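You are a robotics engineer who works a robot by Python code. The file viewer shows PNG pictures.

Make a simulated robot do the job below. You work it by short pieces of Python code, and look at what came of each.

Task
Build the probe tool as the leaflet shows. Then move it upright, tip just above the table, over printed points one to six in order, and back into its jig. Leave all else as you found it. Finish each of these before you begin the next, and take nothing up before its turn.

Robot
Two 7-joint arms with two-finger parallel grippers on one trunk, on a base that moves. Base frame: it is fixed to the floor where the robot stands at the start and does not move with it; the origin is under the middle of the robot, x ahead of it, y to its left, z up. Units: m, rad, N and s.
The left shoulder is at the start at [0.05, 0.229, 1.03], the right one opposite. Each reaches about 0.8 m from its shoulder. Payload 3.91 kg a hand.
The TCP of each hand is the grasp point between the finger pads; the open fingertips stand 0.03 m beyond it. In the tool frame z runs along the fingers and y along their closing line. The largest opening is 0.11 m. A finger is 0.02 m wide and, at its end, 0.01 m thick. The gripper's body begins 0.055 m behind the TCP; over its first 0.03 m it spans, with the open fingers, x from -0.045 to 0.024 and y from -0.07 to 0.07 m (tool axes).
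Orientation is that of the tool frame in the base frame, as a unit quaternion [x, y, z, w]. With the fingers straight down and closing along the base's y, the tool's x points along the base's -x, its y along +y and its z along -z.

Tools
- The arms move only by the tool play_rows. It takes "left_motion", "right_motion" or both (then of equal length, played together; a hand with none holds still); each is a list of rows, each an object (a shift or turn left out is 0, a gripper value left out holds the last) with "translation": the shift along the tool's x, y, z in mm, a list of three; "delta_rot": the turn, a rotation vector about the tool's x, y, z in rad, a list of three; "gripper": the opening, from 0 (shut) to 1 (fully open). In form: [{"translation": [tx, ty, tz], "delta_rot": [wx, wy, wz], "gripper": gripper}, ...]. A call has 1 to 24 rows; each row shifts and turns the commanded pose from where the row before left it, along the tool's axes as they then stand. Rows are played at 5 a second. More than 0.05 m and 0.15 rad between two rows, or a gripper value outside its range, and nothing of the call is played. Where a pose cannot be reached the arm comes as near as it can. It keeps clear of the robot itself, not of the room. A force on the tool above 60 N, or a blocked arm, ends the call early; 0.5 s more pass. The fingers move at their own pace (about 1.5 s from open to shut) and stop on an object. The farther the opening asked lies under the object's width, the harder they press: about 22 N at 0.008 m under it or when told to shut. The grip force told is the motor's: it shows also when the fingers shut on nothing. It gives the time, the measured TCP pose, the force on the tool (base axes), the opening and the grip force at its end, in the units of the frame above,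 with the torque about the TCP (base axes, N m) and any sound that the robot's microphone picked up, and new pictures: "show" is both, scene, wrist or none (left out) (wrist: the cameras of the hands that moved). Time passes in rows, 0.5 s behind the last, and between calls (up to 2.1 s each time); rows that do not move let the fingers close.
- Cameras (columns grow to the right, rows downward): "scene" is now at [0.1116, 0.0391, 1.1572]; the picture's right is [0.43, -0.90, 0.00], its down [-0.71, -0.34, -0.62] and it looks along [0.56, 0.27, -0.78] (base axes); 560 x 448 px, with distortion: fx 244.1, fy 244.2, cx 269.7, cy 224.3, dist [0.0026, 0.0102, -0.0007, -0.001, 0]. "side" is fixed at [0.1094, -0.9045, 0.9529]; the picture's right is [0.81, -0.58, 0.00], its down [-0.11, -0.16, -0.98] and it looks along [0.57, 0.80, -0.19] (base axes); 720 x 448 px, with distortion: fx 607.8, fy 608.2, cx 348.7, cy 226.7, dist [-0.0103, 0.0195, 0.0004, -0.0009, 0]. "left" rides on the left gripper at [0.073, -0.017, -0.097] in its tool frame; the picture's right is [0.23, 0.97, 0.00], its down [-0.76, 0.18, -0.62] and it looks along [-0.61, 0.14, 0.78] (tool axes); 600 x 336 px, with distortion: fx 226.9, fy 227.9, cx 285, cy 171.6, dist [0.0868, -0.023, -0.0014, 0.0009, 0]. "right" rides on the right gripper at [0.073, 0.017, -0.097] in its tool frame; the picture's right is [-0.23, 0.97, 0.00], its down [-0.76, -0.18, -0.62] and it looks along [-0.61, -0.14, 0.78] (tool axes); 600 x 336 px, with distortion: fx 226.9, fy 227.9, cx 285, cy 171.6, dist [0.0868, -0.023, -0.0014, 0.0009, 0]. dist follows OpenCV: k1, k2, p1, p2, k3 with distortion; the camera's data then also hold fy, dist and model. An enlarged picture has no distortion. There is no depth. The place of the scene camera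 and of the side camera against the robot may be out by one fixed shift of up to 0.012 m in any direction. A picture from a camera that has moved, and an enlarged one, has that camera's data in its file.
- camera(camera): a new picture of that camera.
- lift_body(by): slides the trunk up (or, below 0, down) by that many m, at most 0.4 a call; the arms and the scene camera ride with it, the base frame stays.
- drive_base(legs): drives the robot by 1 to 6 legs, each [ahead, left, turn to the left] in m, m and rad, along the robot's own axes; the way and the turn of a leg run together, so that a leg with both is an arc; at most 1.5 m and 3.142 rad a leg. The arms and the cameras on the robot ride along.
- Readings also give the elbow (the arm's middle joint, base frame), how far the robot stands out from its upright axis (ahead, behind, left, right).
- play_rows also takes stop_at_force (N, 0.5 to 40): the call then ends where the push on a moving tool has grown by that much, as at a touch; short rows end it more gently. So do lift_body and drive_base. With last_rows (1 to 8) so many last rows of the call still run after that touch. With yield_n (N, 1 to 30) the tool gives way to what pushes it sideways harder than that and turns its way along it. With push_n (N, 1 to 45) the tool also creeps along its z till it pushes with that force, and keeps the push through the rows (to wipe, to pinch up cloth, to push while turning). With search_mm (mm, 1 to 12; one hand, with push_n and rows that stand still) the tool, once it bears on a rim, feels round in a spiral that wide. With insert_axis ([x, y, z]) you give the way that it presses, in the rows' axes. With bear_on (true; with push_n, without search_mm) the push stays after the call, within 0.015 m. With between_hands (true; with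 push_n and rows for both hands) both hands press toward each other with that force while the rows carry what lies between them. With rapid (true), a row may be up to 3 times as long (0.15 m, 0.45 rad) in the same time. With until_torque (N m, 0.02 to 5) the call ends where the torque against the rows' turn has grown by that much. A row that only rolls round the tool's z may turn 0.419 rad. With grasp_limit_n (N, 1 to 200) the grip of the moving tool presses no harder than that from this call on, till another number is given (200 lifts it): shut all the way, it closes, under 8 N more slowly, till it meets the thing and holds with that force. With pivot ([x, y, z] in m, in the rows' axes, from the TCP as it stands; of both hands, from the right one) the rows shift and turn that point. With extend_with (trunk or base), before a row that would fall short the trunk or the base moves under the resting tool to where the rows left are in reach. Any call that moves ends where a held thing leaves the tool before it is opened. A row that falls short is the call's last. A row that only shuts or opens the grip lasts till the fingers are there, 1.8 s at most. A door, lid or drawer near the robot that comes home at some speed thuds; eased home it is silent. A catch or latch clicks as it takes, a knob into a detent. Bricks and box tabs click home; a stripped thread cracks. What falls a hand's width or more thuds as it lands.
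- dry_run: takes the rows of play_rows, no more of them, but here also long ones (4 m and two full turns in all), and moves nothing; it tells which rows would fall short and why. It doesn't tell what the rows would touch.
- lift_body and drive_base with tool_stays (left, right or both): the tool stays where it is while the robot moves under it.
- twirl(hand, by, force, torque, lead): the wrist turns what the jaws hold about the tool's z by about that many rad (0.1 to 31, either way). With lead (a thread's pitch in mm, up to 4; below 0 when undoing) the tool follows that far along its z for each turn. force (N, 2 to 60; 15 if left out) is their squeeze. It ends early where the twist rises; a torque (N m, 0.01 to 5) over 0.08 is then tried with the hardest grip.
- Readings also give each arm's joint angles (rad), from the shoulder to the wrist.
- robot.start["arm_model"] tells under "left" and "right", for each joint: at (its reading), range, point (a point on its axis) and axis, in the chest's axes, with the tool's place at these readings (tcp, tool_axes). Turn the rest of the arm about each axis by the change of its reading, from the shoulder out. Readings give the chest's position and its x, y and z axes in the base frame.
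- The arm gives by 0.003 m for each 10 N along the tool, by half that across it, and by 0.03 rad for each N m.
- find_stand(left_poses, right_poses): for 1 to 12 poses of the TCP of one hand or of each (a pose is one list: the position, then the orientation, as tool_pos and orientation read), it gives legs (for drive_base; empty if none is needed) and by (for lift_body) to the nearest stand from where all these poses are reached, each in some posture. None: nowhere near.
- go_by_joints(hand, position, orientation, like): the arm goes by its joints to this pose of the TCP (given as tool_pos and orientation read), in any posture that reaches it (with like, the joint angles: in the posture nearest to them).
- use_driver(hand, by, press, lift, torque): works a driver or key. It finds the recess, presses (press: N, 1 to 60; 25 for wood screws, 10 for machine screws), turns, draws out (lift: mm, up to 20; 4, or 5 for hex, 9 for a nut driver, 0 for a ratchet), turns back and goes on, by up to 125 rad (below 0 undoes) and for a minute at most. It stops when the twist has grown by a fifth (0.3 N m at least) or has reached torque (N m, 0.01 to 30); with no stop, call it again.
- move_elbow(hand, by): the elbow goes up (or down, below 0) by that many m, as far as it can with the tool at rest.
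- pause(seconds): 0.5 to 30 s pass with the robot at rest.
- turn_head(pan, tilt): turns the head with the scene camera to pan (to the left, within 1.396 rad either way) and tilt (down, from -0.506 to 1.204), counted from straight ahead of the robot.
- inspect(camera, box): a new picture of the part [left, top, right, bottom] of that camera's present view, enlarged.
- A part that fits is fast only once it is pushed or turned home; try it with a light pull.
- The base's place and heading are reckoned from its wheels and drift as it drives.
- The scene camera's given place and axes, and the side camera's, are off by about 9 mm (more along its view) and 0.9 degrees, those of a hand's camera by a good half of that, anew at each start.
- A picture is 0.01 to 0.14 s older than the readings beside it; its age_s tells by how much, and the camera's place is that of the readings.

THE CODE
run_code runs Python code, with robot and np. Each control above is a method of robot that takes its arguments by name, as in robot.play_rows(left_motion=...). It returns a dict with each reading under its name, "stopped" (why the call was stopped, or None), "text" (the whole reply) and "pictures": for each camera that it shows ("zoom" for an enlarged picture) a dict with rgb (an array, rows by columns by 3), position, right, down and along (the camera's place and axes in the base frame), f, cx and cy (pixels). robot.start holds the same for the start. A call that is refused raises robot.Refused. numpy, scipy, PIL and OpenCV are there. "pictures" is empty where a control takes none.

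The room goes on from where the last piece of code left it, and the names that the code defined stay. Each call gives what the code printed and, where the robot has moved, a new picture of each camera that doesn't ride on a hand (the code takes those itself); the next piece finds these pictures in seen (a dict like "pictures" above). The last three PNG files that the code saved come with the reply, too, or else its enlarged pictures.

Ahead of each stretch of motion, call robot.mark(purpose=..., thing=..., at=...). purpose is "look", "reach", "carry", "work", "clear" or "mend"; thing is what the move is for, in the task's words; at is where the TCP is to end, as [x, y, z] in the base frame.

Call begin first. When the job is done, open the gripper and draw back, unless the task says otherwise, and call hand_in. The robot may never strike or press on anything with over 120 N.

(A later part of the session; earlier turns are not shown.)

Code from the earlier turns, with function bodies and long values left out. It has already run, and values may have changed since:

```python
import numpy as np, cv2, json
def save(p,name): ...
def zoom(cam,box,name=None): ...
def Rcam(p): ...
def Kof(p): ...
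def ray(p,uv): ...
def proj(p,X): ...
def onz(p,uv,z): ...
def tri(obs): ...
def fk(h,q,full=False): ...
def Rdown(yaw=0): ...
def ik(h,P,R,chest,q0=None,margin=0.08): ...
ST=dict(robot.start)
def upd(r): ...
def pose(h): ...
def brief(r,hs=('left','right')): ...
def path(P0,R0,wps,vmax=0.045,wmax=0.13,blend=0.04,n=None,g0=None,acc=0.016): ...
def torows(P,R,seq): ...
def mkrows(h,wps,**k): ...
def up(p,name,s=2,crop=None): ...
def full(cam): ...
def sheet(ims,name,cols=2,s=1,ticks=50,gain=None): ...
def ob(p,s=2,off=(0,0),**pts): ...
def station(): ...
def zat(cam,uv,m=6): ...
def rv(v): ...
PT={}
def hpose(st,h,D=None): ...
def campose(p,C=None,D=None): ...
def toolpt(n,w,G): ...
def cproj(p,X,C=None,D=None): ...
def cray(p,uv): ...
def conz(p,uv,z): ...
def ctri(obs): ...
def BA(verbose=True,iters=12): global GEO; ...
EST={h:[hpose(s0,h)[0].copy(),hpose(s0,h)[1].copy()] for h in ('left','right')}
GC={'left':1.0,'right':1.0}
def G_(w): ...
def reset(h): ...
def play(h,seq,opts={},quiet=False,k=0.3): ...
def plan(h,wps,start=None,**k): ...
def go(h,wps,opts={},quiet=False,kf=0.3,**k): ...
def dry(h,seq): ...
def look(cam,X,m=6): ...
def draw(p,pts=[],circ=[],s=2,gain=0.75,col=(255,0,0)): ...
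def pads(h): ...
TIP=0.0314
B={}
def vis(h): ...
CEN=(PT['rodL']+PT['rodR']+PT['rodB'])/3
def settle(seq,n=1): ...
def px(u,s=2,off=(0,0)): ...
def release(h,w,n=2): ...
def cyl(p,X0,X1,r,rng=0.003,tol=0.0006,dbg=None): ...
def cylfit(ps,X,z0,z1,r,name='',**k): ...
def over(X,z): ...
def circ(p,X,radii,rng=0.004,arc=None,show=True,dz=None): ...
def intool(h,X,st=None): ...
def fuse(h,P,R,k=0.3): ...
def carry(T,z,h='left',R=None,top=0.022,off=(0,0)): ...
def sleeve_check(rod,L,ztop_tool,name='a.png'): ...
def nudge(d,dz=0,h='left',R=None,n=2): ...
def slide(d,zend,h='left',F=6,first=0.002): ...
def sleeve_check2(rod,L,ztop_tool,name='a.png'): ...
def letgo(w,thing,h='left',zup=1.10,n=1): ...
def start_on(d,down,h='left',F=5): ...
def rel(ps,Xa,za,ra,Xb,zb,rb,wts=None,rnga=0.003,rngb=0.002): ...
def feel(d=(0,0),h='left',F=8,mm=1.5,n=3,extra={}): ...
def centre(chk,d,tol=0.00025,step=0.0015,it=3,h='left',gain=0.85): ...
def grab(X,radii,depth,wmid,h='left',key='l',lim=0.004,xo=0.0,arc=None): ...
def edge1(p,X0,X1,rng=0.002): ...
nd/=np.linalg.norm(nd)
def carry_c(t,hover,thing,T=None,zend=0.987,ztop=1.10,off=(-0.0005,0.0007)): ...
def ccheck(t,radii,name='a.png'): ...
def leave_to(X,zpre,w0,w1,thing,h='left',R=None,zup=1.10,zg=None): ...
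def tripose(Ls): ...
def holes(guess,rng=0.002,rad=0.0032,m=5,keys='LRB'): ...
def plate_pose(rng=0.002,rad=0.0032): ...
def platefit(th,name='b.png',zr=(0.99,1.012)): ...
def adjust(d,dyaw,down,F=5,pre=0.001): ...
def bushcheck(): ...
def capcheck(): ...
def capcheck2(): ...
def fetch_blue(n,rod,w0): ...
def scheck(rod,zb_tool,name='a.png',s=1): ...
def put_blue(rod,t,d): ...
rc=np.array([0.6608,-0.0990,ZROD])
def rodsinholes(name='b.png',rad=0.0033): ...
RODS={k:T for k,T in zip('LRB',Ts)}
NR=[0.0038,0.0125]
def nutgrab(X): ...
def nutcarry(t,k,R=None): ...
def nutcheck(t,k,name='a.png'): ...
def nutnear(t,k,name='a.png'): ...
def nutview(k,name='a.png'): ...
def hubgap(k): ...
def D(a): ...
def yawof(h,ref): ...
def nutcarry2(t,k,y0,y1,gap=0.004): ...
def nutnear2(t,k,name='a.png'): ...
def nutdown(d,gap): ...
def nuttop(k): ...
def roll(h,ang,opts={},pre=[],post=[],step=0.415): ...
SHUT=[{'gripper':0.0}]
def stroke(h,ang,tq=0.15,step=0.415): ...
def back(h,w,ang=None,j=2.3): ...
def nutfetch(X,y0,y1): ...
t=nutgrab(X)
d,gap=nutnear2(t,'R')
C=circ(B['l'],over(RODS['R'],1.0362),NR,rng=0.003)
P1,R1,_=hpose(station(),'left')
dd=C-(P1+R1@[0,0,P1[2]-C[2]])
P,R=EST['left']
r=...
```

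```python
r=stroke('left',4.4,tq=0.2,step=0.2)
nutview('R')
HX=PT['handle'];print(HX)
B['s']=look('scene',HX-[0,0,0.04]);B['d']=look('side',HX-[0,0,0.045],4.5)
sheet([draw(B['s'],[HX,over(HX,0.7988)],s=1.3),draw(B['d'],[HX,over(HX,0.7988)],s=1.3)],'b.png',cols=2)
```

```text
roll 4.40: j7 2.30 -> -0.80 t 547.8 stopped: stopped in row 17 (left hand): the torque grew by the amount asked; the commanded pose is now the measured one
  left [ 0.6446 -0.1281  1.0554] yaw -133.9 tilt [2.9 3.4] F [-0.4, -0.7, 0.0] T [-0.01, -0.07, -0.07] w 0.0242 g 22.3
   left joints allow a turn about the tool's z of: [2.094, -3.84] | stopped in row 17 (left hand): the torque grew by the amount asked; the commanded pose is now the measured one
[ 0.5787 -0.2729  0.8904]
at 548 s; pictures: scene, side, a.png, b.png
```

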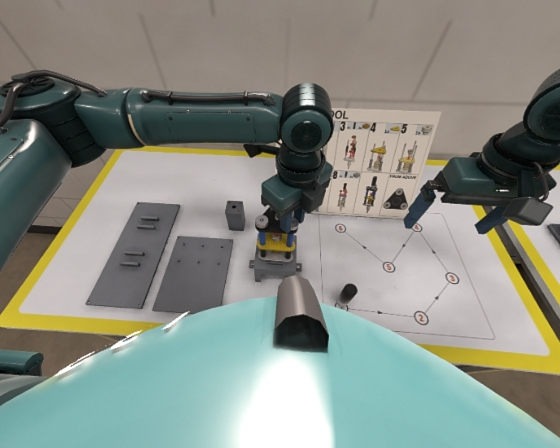

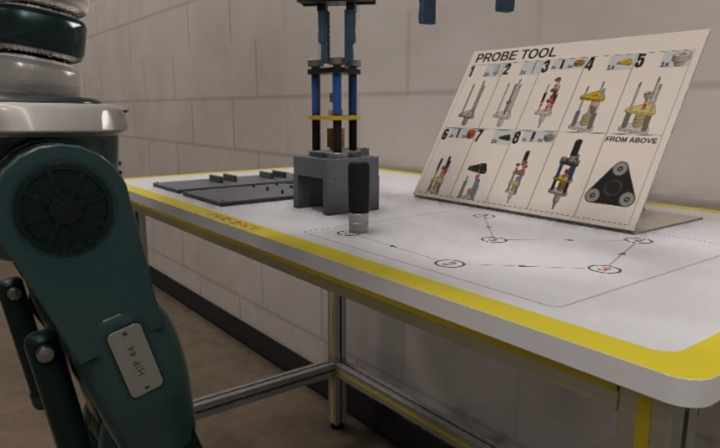

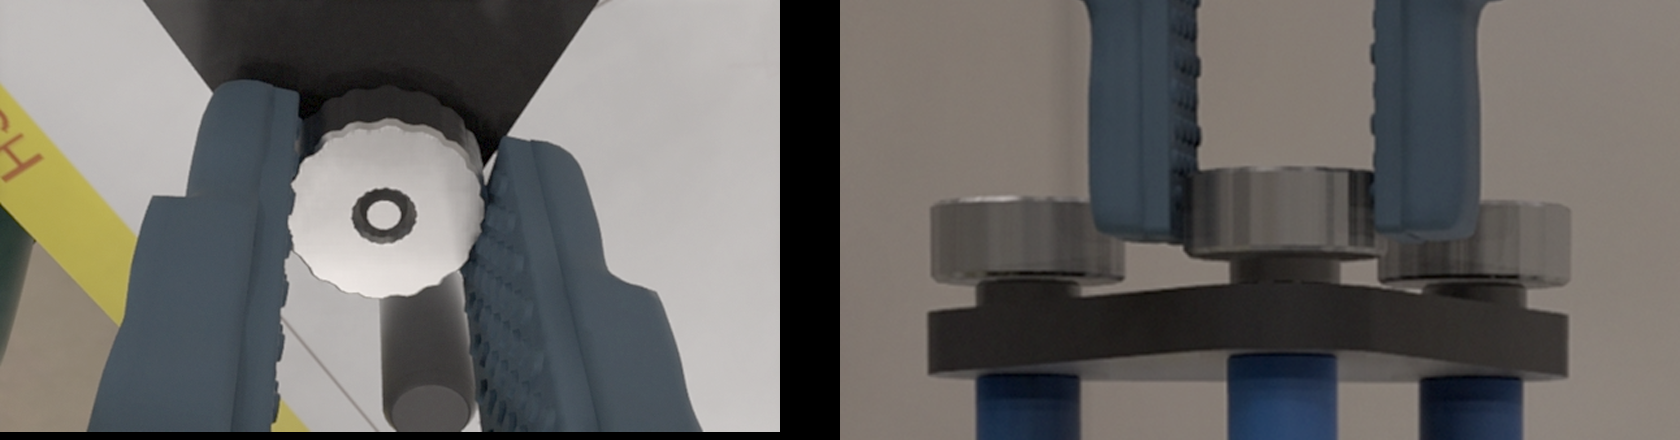

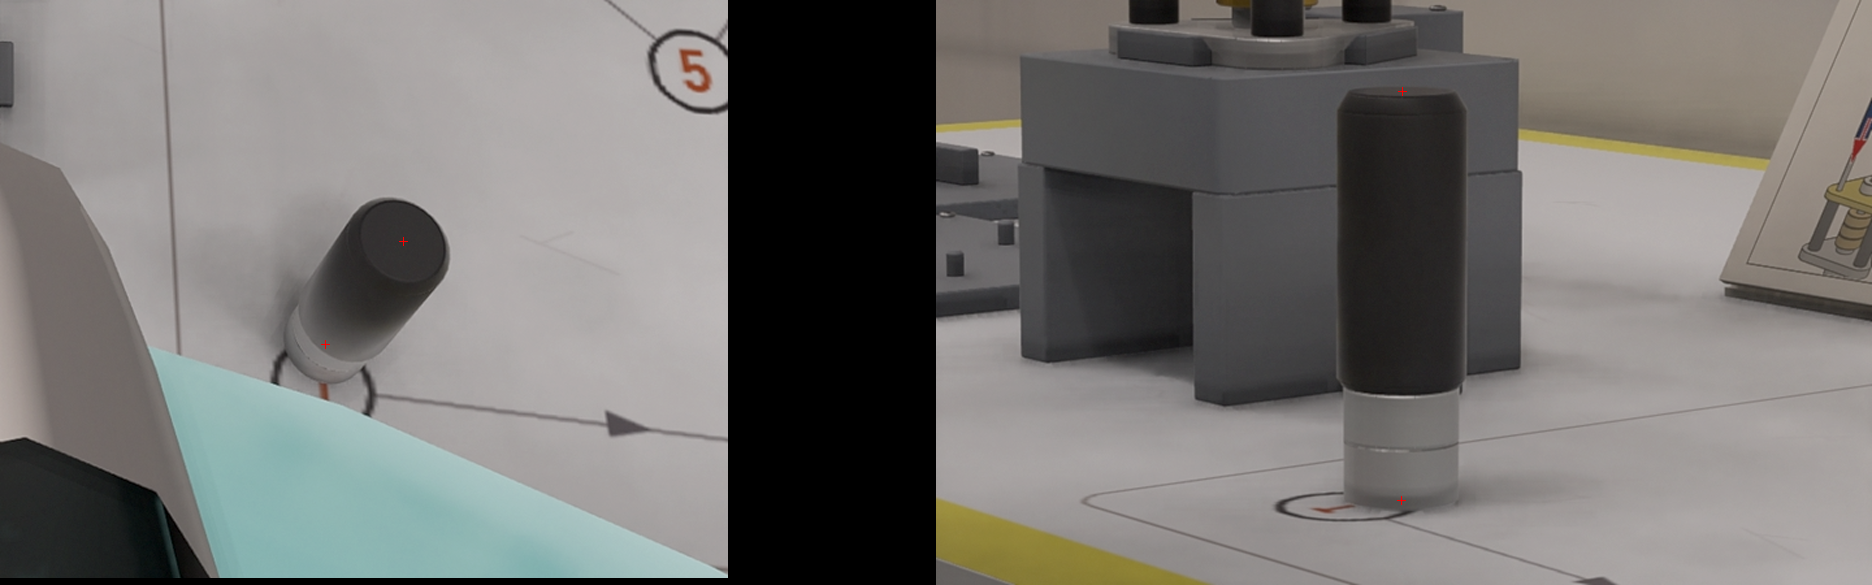

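```python
def both(lw,rw,lk={},rk={}):
    a=plan('left',lw,**lk);b=plan('right',rw,**rk);n=max(len(a),len(b));a=plan('left',lw,n=n,**lk);b=plan('right',rw,n=n,**rk);a=settle(a);b=settle(b)
    la,rb=torows(*EST['left'],a),torows(*EST['right'],b);print(n,robot.dry_run(left_motion=la,right_motion=rb)['text'])
    r=upd(robot.play_rows(left_motion=la,right_motion=rb))
    for h,s in (('left',a),('right',b)):
        if s[-1][2] is not None: GC[h]=s[-1][2]
        print(h,[(v*1e3).round(1) for v in fuse(h,s[-1][0],s[-1][1],0.5)])
    brief(r);return r
letgo(0.031,'thumb nut',zup=1.10)
reset('right');P=EST['left'][0].copy();y0=yawof('left',-130);HX=PT['handle']
robot.mark(purpose='reach',thing='handle',at=[float(v) for v in over(HX,HX[2]-0.014)])
zp=HX[2]+TIP+0.008
both([(over(P,1.10),D(y0),G_(0.031)),([0.60,0.17,1.10],D(-40),G_(0.05))],[(over(HX+[0,-0.02,0],1.02),D(70),G_(0.05)),(over(HX,zp+0.04),D(100)),(over(HX,zp),)],dict(blend=0.025,acc=0.011),dict(blend=[0.06,0.02],acc=0.011,wmax=0.14))
print(ST['right_joint angles'])
B['r']=look('right',HX,4);C=circ(B['r'],HX,[0.0115]);print(intool('right',C)*1e3)
B['d']=look('side',HX,6);B['s']=look('scene',over(rc,1.02));B['d2']=look('side',over(rc,1.02))
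ST0=circ(B['s'],over(rc,1.031),[0.003],rng=0.002);print('stud',ST0)
sheet([draw(B['r'],[C]+pads('right'),[(C,0.0115)],s=1.2,gain=0.55),draw(B['d'],[HX]+pads('right'),s=1),draw(B['s'],[ST0],s=1),draw(B['d2'],[ST0],s=1)],'b.png',cols=2)
```

```text
18 every row is in reach
left [array([-1.8, -1.1,  1.7]), array([ 1.9, -0.7,  2.1])]
right [array([0.2, 0.3, 1.2]), array([-0.2,  2.8, -0.4])]
t 552.3 stopped: None
  left [0.5982 0.1689 1.1017] yaw -39.9 tilt [0.7 1.9] F [-0.6, -0.3, -0.3] T [-0.01, 0.01, -0.01] w 0.05 g 0.0
  right [ 0.5789 -0.2726  0.931 ] yaw 100.0 tilt [-2.8 -0.2] F [-0.1, 0.2, -0.6] T [-0.01, -0.02, 0.0] w 0.0504 g 0.0
   left joints allow a turn about the tool's z of: [3.142, -2.618] | right joints allow a turn about the tool's z of: [3.665, -2.793]
[0.915, 0.815, -1.363, 2.203, 1.052, -1.6, -0.412]
circ right d [-0.26  2.15] r [11.74] q 1.06
[-1.8916  0.02   40.5742]
circ scene d [-0.23  0.05] r [3.04] q 1.33
stud [ 0.6606 -0.099   1.031 ]
at 552 s; pictures: scene, side, b.png
```

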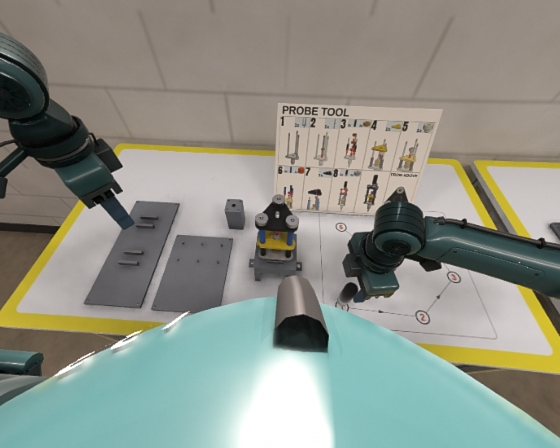

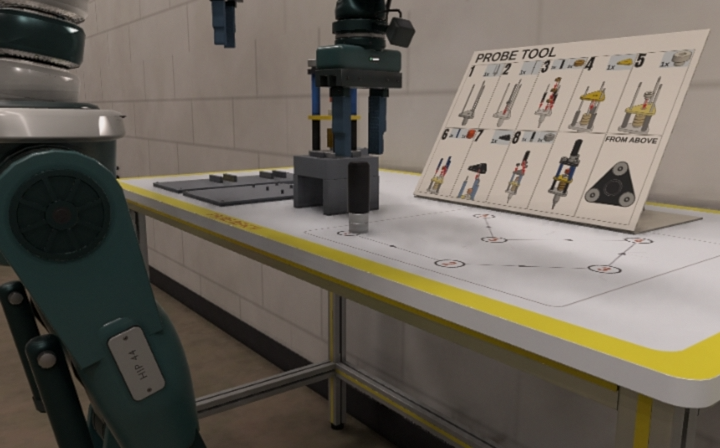

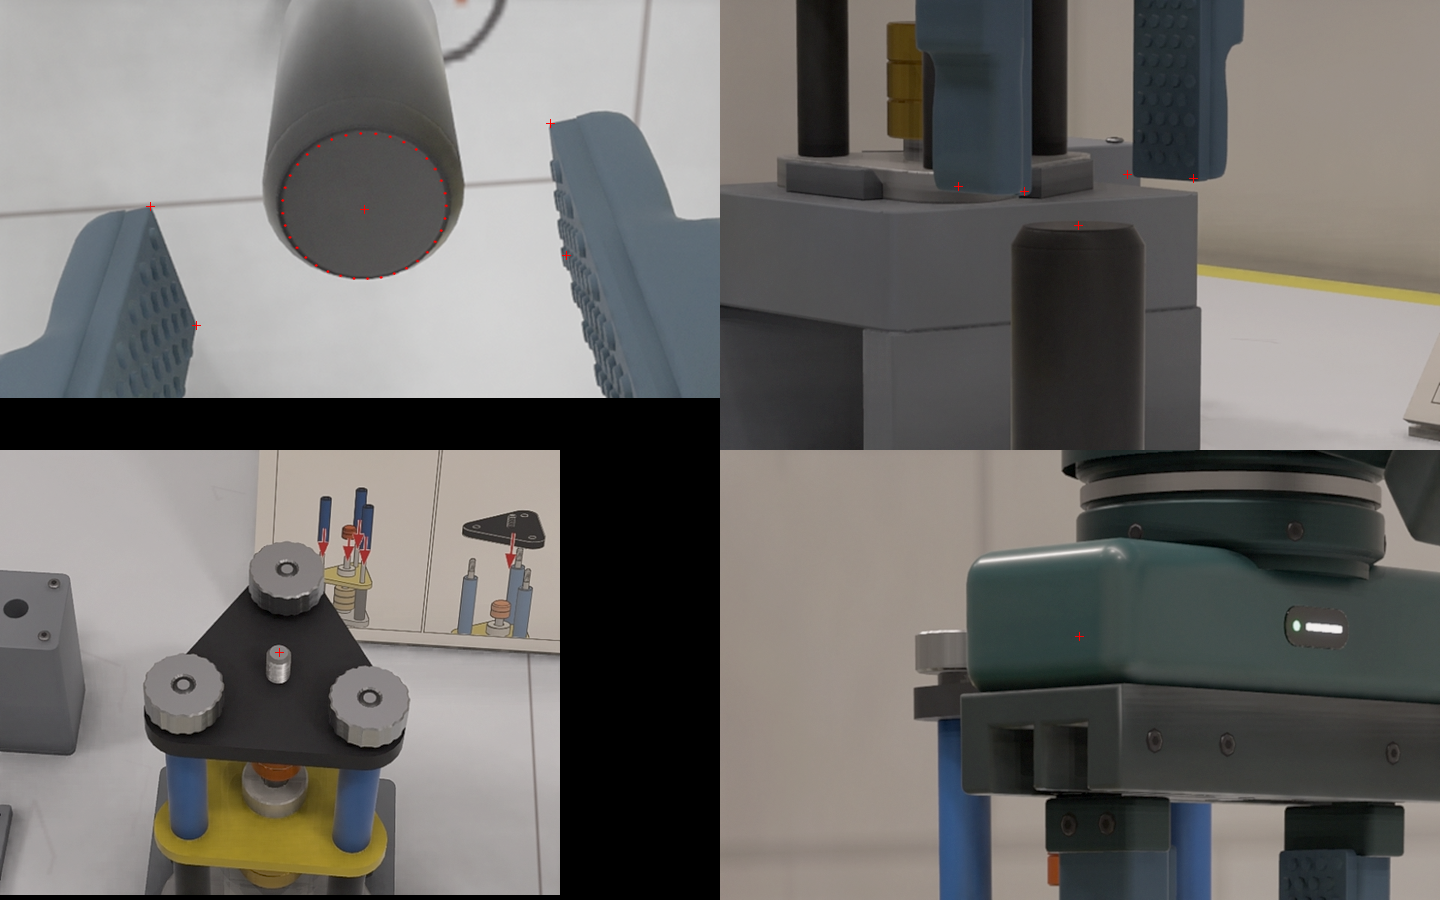

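```python
P,R=EST['right'];E=over(P+R@[-0.0015,0,0],HX[2]-0.014)
seq=plan('right',[(over(E,P[2]-0.015),D(100)),(E,None,G_(0.037))],vmax=0.02,acc=0.007,blend=0.01)
play('right',seq+[(seq[-1][0],seq[-1][1],0.0)],k=0.5)
assert 0.025<ST['right_grip_width']<0.03
B['r']=look('right',HX,3);C=circ(B['r'],HX,[0.0117]);th=intool('right',C);print(th*1e3)
P,R,_=hpose(station(),'right');HB=P[2]-0.7988;print('handle bottom in tool',HB)
im0=draw(B['r'],[C],[(C,0.0117)],s=1,gain=0.55)
STUD=np.array([0.6606,-0.099,1.031])
P=EST['right'][0].copy();E=over(STUD,1.0345+HB)-D(200)@[th[0],0,0];zt=E[2]+0.028
robot.mark(purpose='carry',thing='handle',at=[float(v) for v in over(E,1.023+HB)])
seq=plan('right',[(P+[0,0,0.04],),(over(P+[0.005,0.01,0],zt),D(150)),(over(E,zt),D(200)),(E,)],blend=[0.02,0.06,0.02],vmax=0.04,wmax=0.14,acc=0.009)
dry('right',seq);play('right',settle(seq),k=0.5);print(ST['right_joint angles'])
B['s']=look('scene',over(rc,1.035));B['d']=look('side',over(rc,1.04))
sheet([im0,draw(B['s'],[STUD],s=1),draw(B['d'],[STUD],s=1)],'b.png',cols=2)
```

```text
7 rows; read-aim mm [-1.2 -2.  -0.8] mrad [ 0.5 -5.6 -0.4]
t 554.6 stopped: None
  right [ 0.5773 -0.2733  0.8756] yaw 100.0 tilt [5.6 0.5] F [0.6, 0.1, -0.1] T [0.0, -0.02, 0.01] w 0.0282 g 22.3
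   right joints allow a turn about the tool's z of: [4.189, -2.967]
circ right d [-1.39 -0.88] r [11.82] q 1.31
[  0.4819  -0.0084 -14.8264]
handle bottom in tool 0.07680000000000009
every row is in reach
20 rows; read-aim mm [-0.2  0.4  0.1] mrad [ 2.3 -1.6  0.6]
t 558.9 stopped: None
  right [ 0.6599 -0.0988  1.1114] yaw -160.0 tilt [1.6 2.3] F [0.5, 0.4, -0.5] T [0.03, 0.02, 0.02] w 0.0282 g 21.2
   right joints allow a turn about the tool's z of: [5.061, -0.873]
[1.58, 0.208, -1.429, 1.698, 1.599, -1.709, -2.0]
at 559 s; pictures: scene, side, b.png
```

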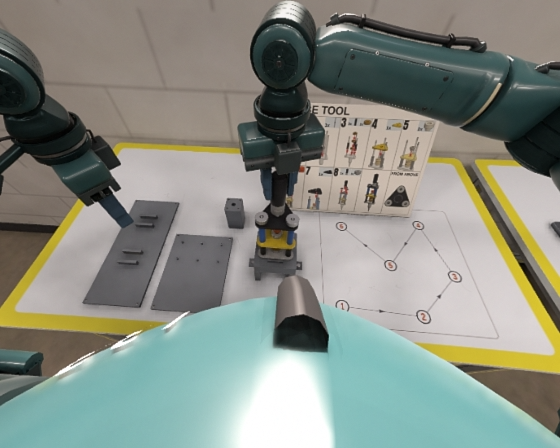

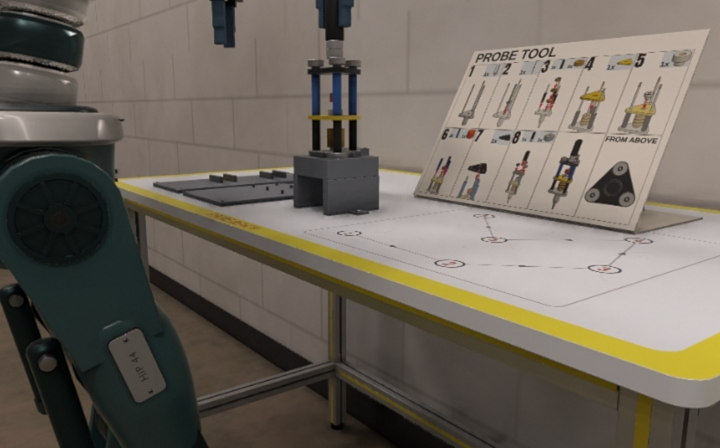

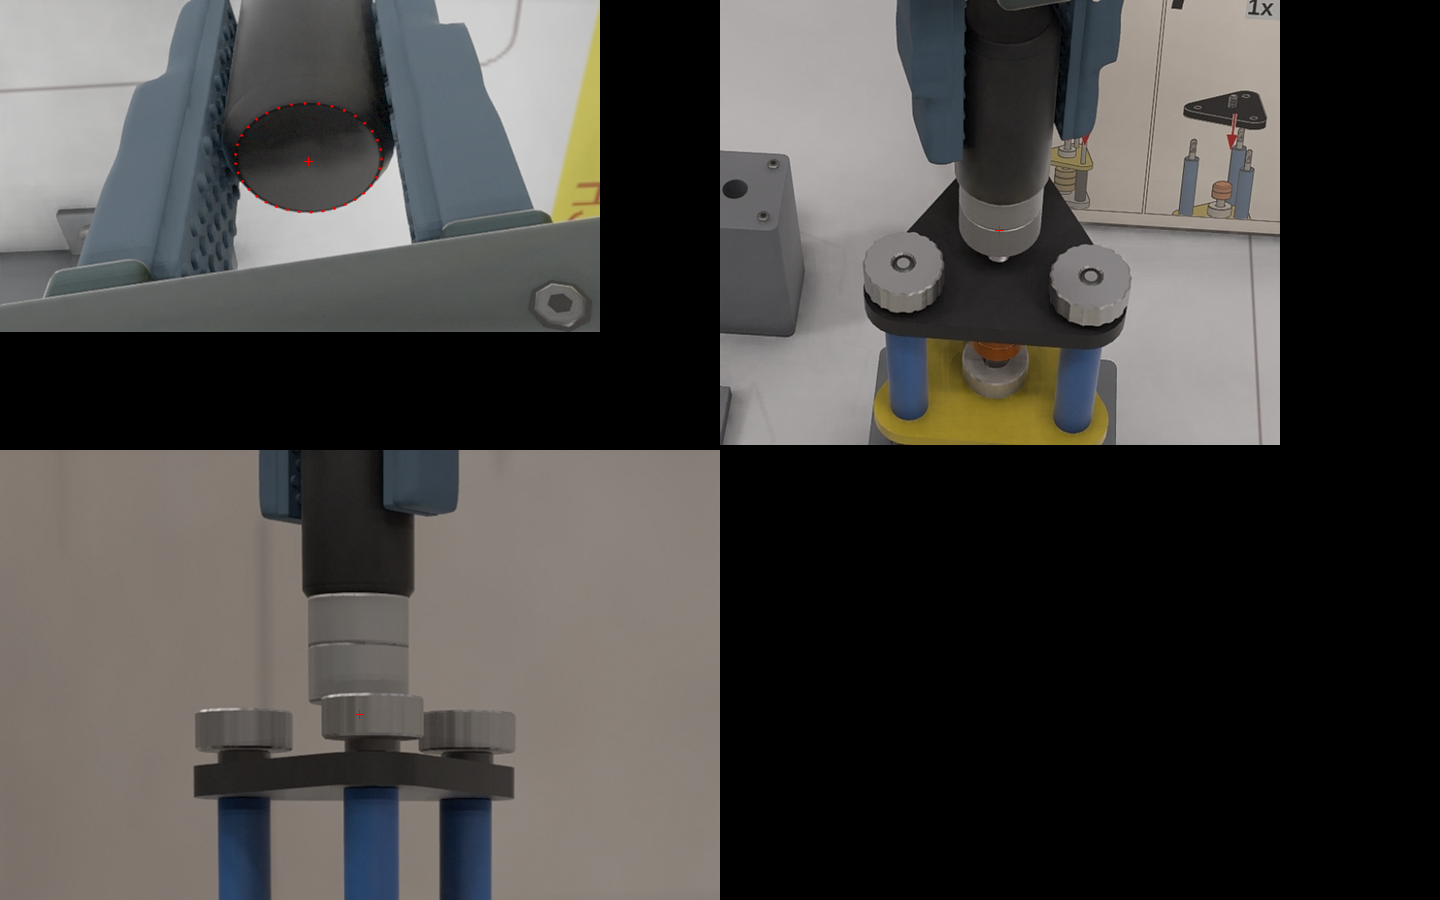

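```python
def hcheck():
    B['s']=look('scene',over(rc,1.035));B['d']=look('side',over(rc,1.04));P,R,_=hpose(station(),'right');zb=P[2]-HB
    f=cyl(B['d'],over(STUD,max(zb,1.037)+0.002),over(STUD,max(zb,1.037)+0.009),0.0133,rng=0.003)
    e=[edge1(B['d'],over(PT['rodL'],1.012)+0.013*nd,over(PT['rodL'],1.017)+0.013*nd,0.002)[1],edge1(B['d'],over(PT['rodB'],1.012)-0.013*nd,over(PT['rodB'],1.017)-0.013*nd,0.002)[1]]
    pl=np.mean(e)+(CEN-STUD)[:2]@nd[:2]
    fs=cyl(B['s'],over(STUD,zb+0.002),over(STUD,zb+0.010),0.0133,rng=0.003);ns=fs[0][:2]
    N=[circ(B['s'],over(PT['rod'+k],1.0326),[0.002,0.0038],rng=0.002,show=False) for k in 'LR'];sh=np.mean([N[0]-PT['rodL'],N[1]-PT['rodR']],0)[:2];print('nut shift',(N[0]-PT['rodL'])[:2]*1e3,(N[1]-PT['rodR'])[:2]*1e3)
    lat=((CEN-STUD)[:2]+sh)@ns-fs[1];d=np.linalg.solve([nd[:2],ns],[pl-f[1],lat])
    print('side ferrule %.2f (r %.2f) plate %.2f; scene ferrule %.2f (r %.2f) lat %.2f => stud - handle'%(f[1]*1e3,f[2]*1e3,pl*1e3,fs[1]*1e3,fs[2]*1e3,lat*1e3),(d*1e3).round(2));return d
d=hcheck()
```

```text
nut shift [0.33 0.35] [-0.5   0.23]
side ferrule 0.28 (r 12.93) plate -0.21; scene ferrule 0.08 (r 13.08) lat 0.04 => stud - handle [0.63 0.07]
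at 559 s; pictures: 794_zoom.png, 796_zoom.png
```

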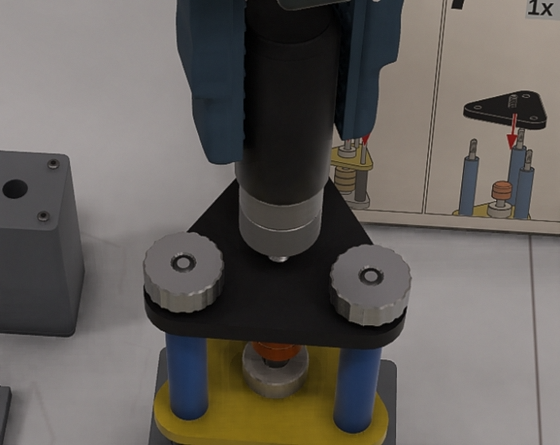

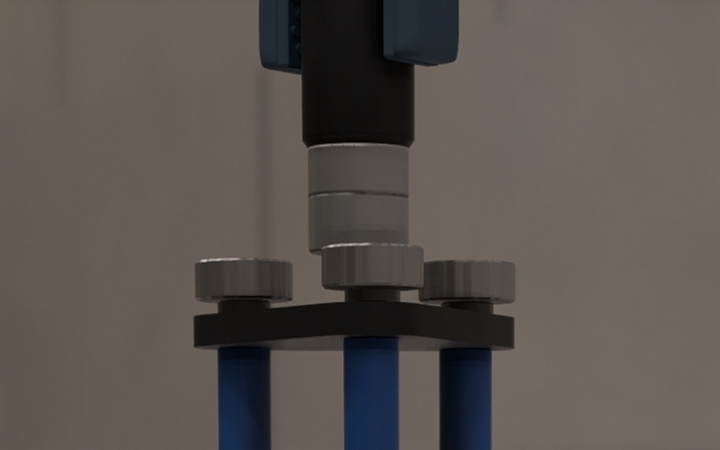

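```python
P,R=EST['right'];P1=P+[0.0005,0.0,-0.001];z0=pose('right')[0][2]
r=play('right',[(P1-[0,0,z],R,None) for z in [0,0.0015,0.0035,0.0055,0.0075,0.0095,0.0115,0.0135,0.0155,0.017]],dict(stop_at_force=4),k=0)
print('handle bottom',pose('right')[0][2]-HB)
def hview(name='a.png'):
    B['d']=look('side',over(rc,1.035));B['s']=look('scene',over(rc,1.035));sheet([draw(B['d'],s=2)[150:700,300:1140],draw(B['s'],s=1.6)[130:680,150:750]],name,cols=2)
    print('ferrule top z',1.0495+(lambda e:e[1]*e[0][2])(edge1(B['d'],over(STUD,1.0495)+0.011*nd,over(STUD,1.0495)+0.0125*nd,0.0075)))
hview()
```

```text
10 rows; read-aim mm [-0.5 -0.   7.5] mrad [ 1.2 -0.8  0.3]
t 561.0 stopped: stopped in row 8 (right hand): the force on the tool changed by as much as was asked; the commanded pose now lies on the row's line, as far along as the tool got
  right [ 0.66   -0.099   1.1009] yaw -160.0 tilt [1.6 2.3] F [-0.1, 0.5, -0.1] T [-0.03, -0.08, 0.01] w 0.0282 g 22.4
   right joints allow a turn about the tool's z of: [5.061, -0.873] | stopped in row 8 (right hand): the force on the tool changed by as much as was asked; the commanded pose now lies on the row's line, as far along as the tool got
handle bottom 1.0240999999999998
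ferrule top z 1.0504956020427345
at 561 s; pictures: scene, side, a.png
```

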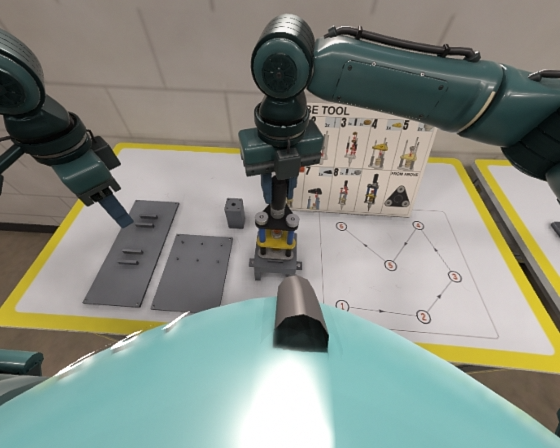

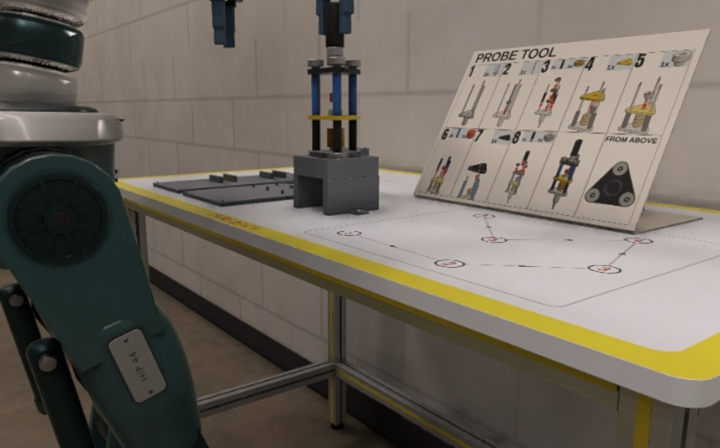

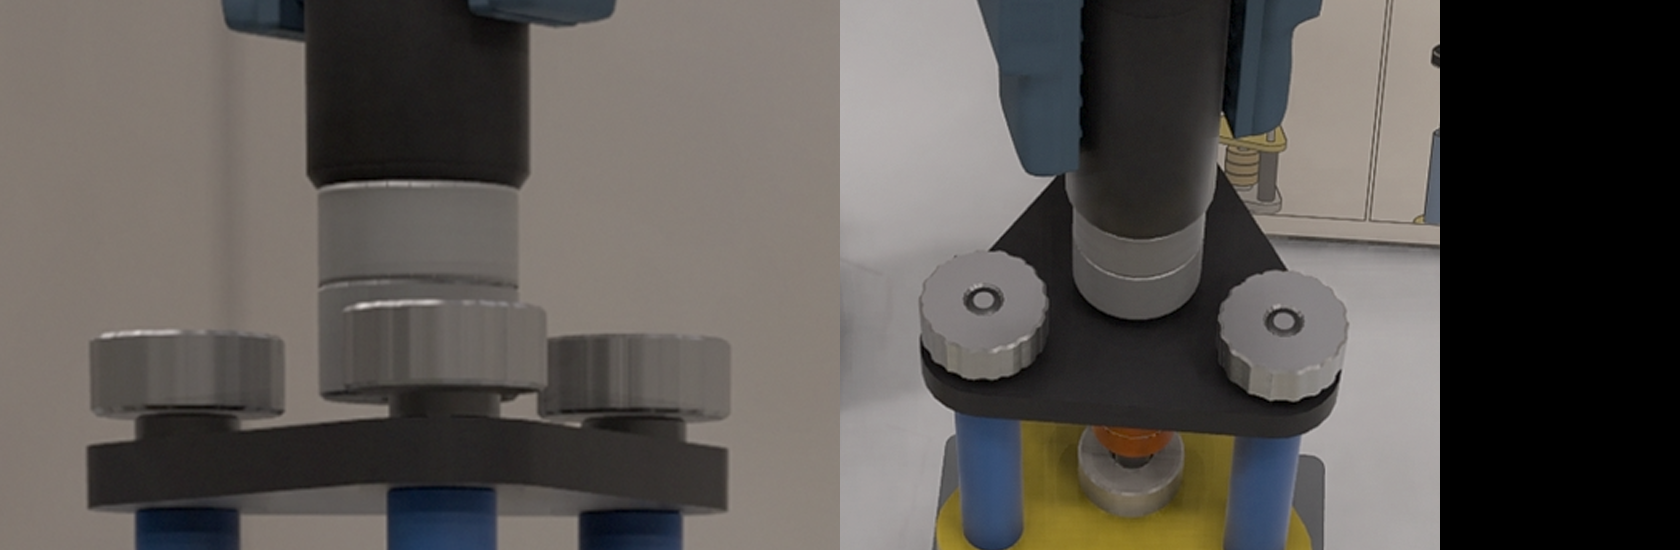

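```python
robot.mark(purpose='work',thing='handle',at=[0.66,-0.099,1.097])
P,R=EST['right'];play('right',[(P+[0,0,-0.0007],R,None)],k=0,quiet=True)
r=roll('right',4.3,dict(until_torque=0.15))
hview()
```

```text
roll 4.30: j7 -2.00 -> 2.30 t 564.0 stopped: None
  right [ 0.6599 -0.0984  1.1001] yaw -46.3 tilt [-1.8  0.8] F [-1.6, 1.6, 0.8] T [0.05, 0.1, 0.04] w 0.0282 g 22.0
   right joints allow a turn about the tool's z of: [0.698, -5.236]
ferrule top z 1.0496493403064102
at 564 s; pictures: scene, side, a.png
```

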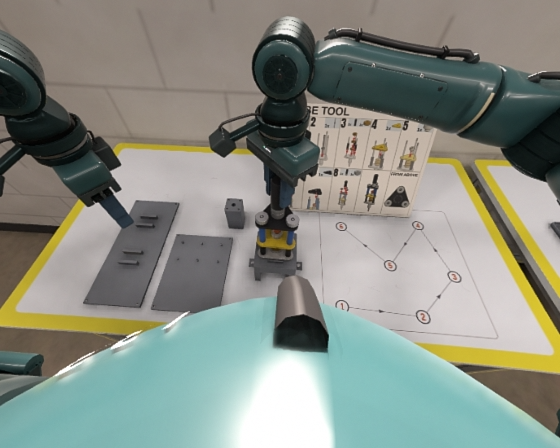

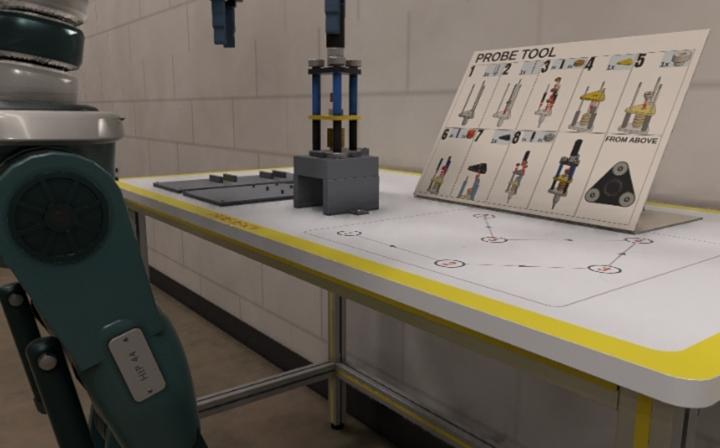

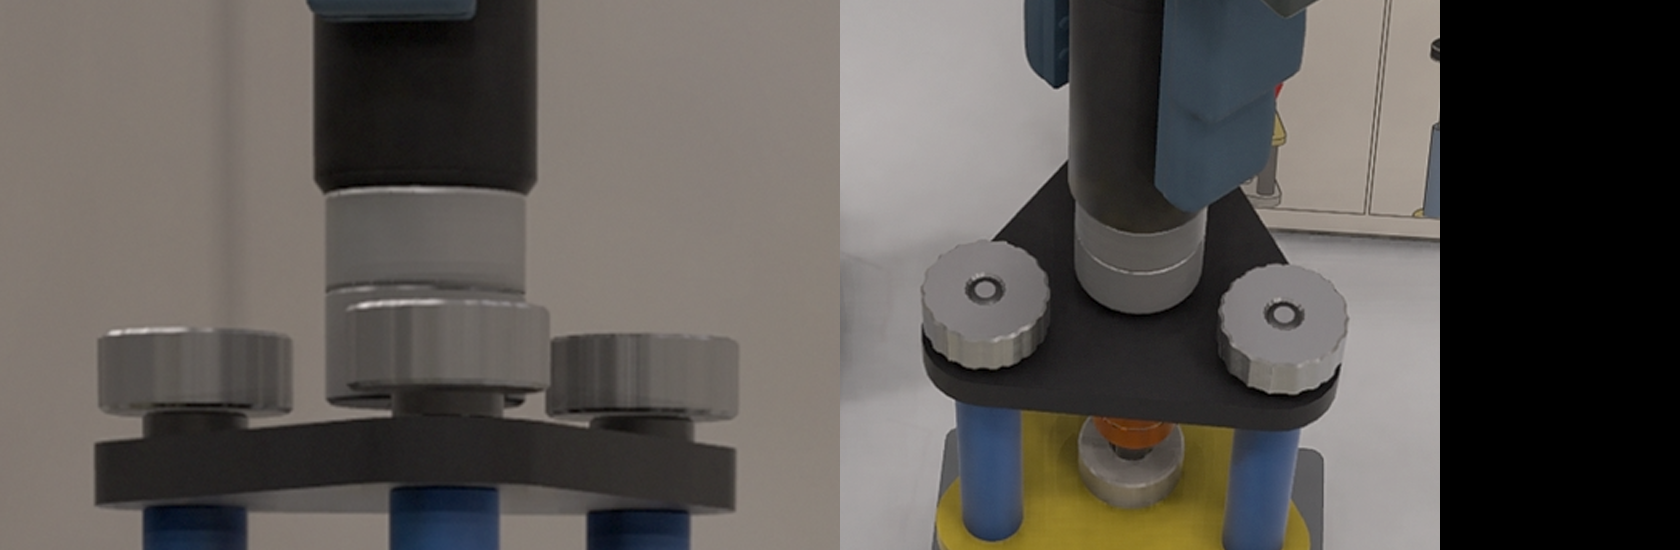

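```python
P,R=EST['right'];play('right',[(P,R,G_(0.035)),(P+[-0.0004,0.0003,-0.002],R,G_(0.035))],k=0,quiet=True)
r=back('right',0.035)
for i in range(4):
    if r['stopped']: break
    r=stroke('right',4.6)
    if r['stopped']: break
    r=back('right',0.035)
hview()
```

```text
roll -4.59: j7 2.29 -> -2.30 t 568.0 stopped: None
  right [ 0.6611 -0.0989  1.099 ] yaw -143.0 tilt [-3.2 -3.2] F [-0.3, 0.8, 0.2] T [0.03, -0.01, 0.05] w 0.0351 g 0.0
   right joints allow a turn about the tool's z of: [5.236, -0.698]
roll 4.60: j7 -2.30 -> 2.30 t 571.8 stopped: None
  right [ 0.6614 -0.098   1.0974] yaw -46.3 tilt [ 2.9 -3.4] F [-0.7, -0.5, -0.7] T [-0.01, -0.02, 0.01] w 0.0282 g 21.5
   right joints allow a turn about the tool's z of: [0.698, -5.236]
roll -4.60: j7 2.30 -> -2.30 t 575.8 stopped: None
  right [ 0.6616 -0.0992  1.0977] yaw -143.2 tilt [-5.1  2.5] F [-0.6, -1.1, 0.3] T [0.0, 0.03, 0.01] w 0.0353 g 0.1
   right joints allow a turn about the tool's z of: [5.236, -0.698]
roll 4.60: j7 -2.30 -> 2.30 t 579.1 stopped: None
  right [ 0.6604 -0.0977  1.0975] yaw -46.5 tilt [-5.3 -2.1] F [-2.0, 0.3, -0.4] T [-0.04, 0.04, 0.04] w 0.0279 g 22.2
   right joints allow a turn about the tool's z of: [0.698, -5.236]
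roll -4.60: j7 2.30 -> -2.30 t 582.4 stopped: None
  right [ 0.6606 -0.0979  1.0979] yaw -142.9 tilt [-3.2 -3.2] F [0.2, 0.0, 0.3] T [-0.01, 0.01, 0.04] w 0.0353 g 0.0
   right joints allow a turn about the tool's z of: [5.236, -0.698]
roll 4.60: j7 -2.30 -> 2.30 t 586.1 stopped: None
  right [ 0.6615 -0.0981  1.0982] yaw -46.5 tilt [-2.6 -1. ] F [-0.5, -0.5, -2.7] T [0.0, 0.0, -0.05] w 0.0281 g 22.2
   right joints allow a turn about the tool's z of: [0.698, -5.236]
roll -4.60: j7 2.30 -> -2.30 t 590.0 stopped: None
  right [ 0.6617 -0.0985  1.0988] yaw -143.2 tilt [-3.8 -1.3] F [0.1, 0.3, 0.3] T [-0.02, -0.02, 0.0] w 0.0348 g 0.1
   right joints allow a turn about the tool's z of: [5.236, -0.698]
roll 4.60: j7 -2.30 -> 2.30 t 593.8 stopped: None
  right [ 0.6599 -0.0987  1.0989] yaw -46.8 tilt [-1.8  0.8] F [-0.6, 0.1, -2.7] T [0.02, -0.01, -0.03] w 0.0282 g 21.3
   right joints allow a turn about the tool's z of: [0.698, -5.236]
roll -4.60: j7 2.30 -> -2.30 t 597.7 stopped: None
  right [ 0.6611 -0.0993  1.0987] yaw -143.1 tilt [-1.9 -0.6] F [0.2, 0.0, -0.2] T [0.03, 0.04, -0.02] w 0.0354 g 0.0
   right joints allow a turn about the tool's z of: [5.236, -0.698]
ferrule top z 1.0459656127482932
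at 598 s; pictures: scene, side, a.png
```

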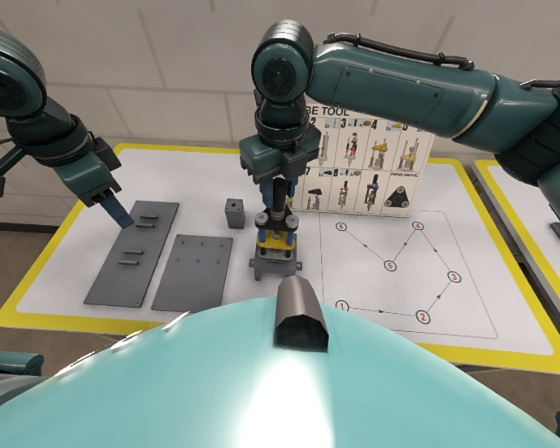

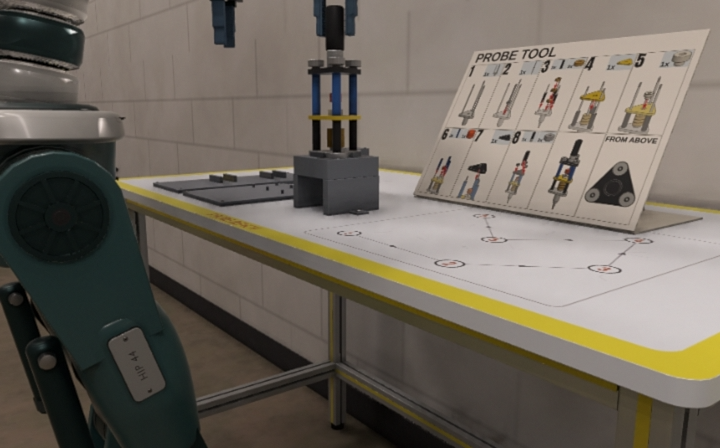

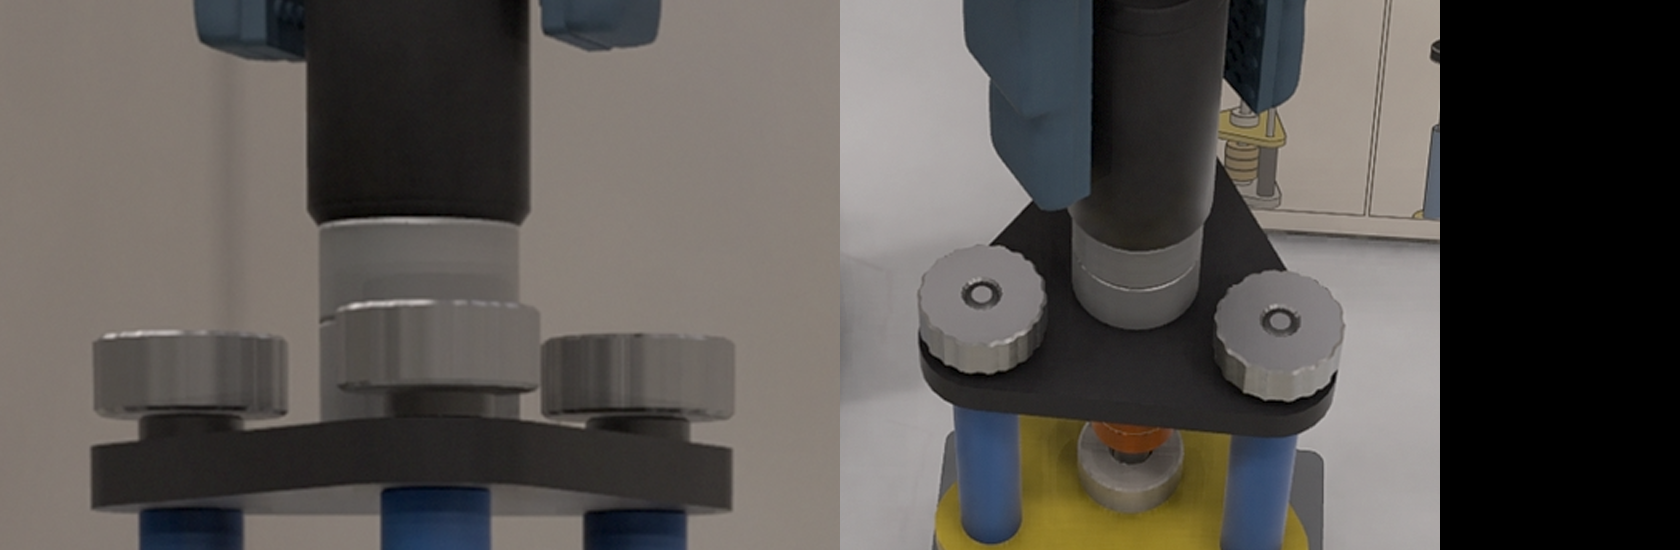

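```python
print(SHUT)
robot.mark(purpose='work',thing='handle',at=[0.6611,-0.0993,1.0987])
r=stroke('right',4.4,tq=0.22,step=0.2)
print(r['text'][:900])
hview()
```

```text
[{'gripper': 0.0}]
roll 4.40: j7 -2.30 -> 0.01 t 601.2 stopped: stopped in row 14 (right hand): the torque grew by the amount asked; the commanded pose is now the measured one
  right [ 0.6615 -0.0993  1.098 ] yaw 84.8 tilt [-4.3 -1.2] F [-0.7, 0.1, 0.8] T [0.05, -0.07, -0.19] w 0.0282 g 22.0
   right joints allow a turn about the tool's z of: [2.967, -2.967] | stopped in row 14 (right hand): the torque grew by the amount asked; the commanded pose is now the measured one
time: 601.2
left_tool_pos: [0.5981, 0.1688, 1.1012]
left_orientation: [0.34, 0.94, 0.001, 0.0]
left_force: [-0.4, -0.1, -0.2]
left_wrist_torque: [0.0, -0.01, 0.01]
left_grip_width: 0.05
left_gripper_force: 0.1
left_joint angles: [1.466, 1.295, -1.321, 2.258, 1.642, -1.703, 0.271]
left_elbow: [0.4146, 0.3992, 1.2485]
right_tool_pos: [0.6615, -0.0993, 1.098]
right_orientation: [-0.674, 0.738, 0.001, -0.002]
right_force: [-0.7, 0.1, 0.8]
right_wrist_torque: [0.05, -0.07, -0.19]
right_grip_width: 0.0282
right_gripper_force: 22.0
right_joint angles: [1.504, 0.202, -1.396, 1.7, 1.529, -1.738, 0.009]
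right_elbow: [0.6186, -0.393, 1.2399]
right joints allow a turn about the tool's z of: [2.967, -2.967]
trunk travel left (down, up): [-0.476, 0.027]
robot x, y, heading: [0.2618, -0.121, 0.004]
stands out: [0.459, 0.295, 0.586, 0.326]
chest position: [0.2596, -0.1199, 1.2562]
chest axes: [[1.0, 0.0
ferrule top z 1.0456171520333362
at 601 s; pictures: scene, side, a.png
```

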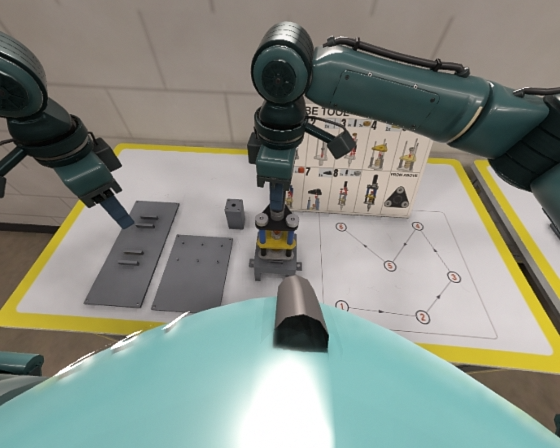

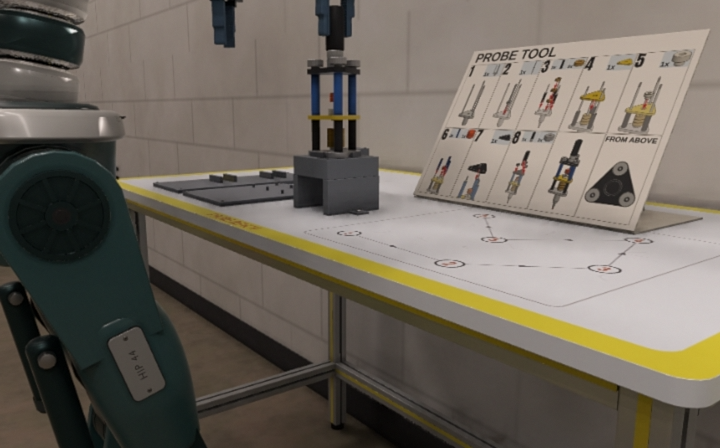

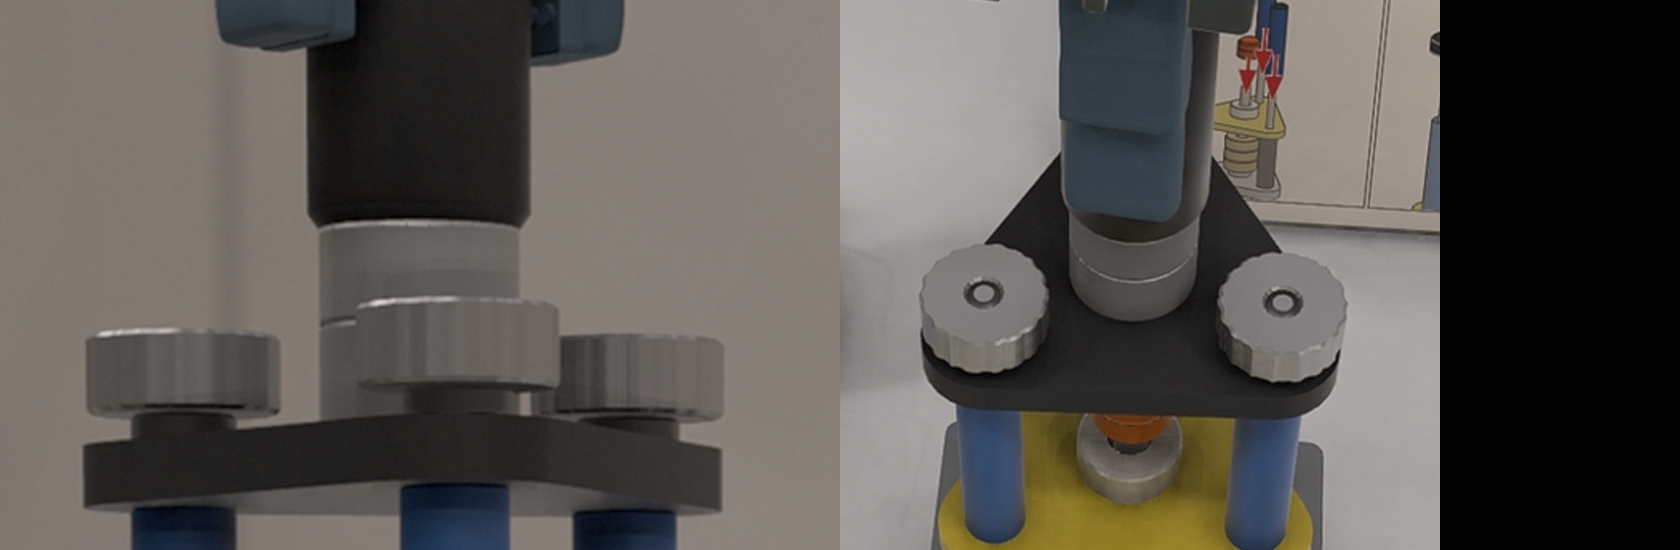

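```python
z1=robot.inspect(camera='side',box=[415,130,655,225])['pictures']['zoom']
z2=robot.inspect(camera='side',box=[260,0,420,220])['pictures']['zoom']
from PIL import Image
Image.fromarray(z1['rgb']).resize((z1['rgb'].shape[1]*2,z1['rgb'].shape[0]*2),Image.LANCZOS).save('l.png')
Image.fromarray(z2['rgb']).resize((z2['rgb'].shape[1]*2,z2['rgb'].shape[0]*2),Image.LANCZOS).save('t.png')
B['j_s']=look('scene',over(rc,0.89));B['j_d']=look('side',over(rc,0.89))
sheet([draw(B['j_s'],s=1.8),draw(B['j_d'],s=1.5)],'a.png',cols=2)
```

```text
at 601 s; pictures: l.png, t.png
```

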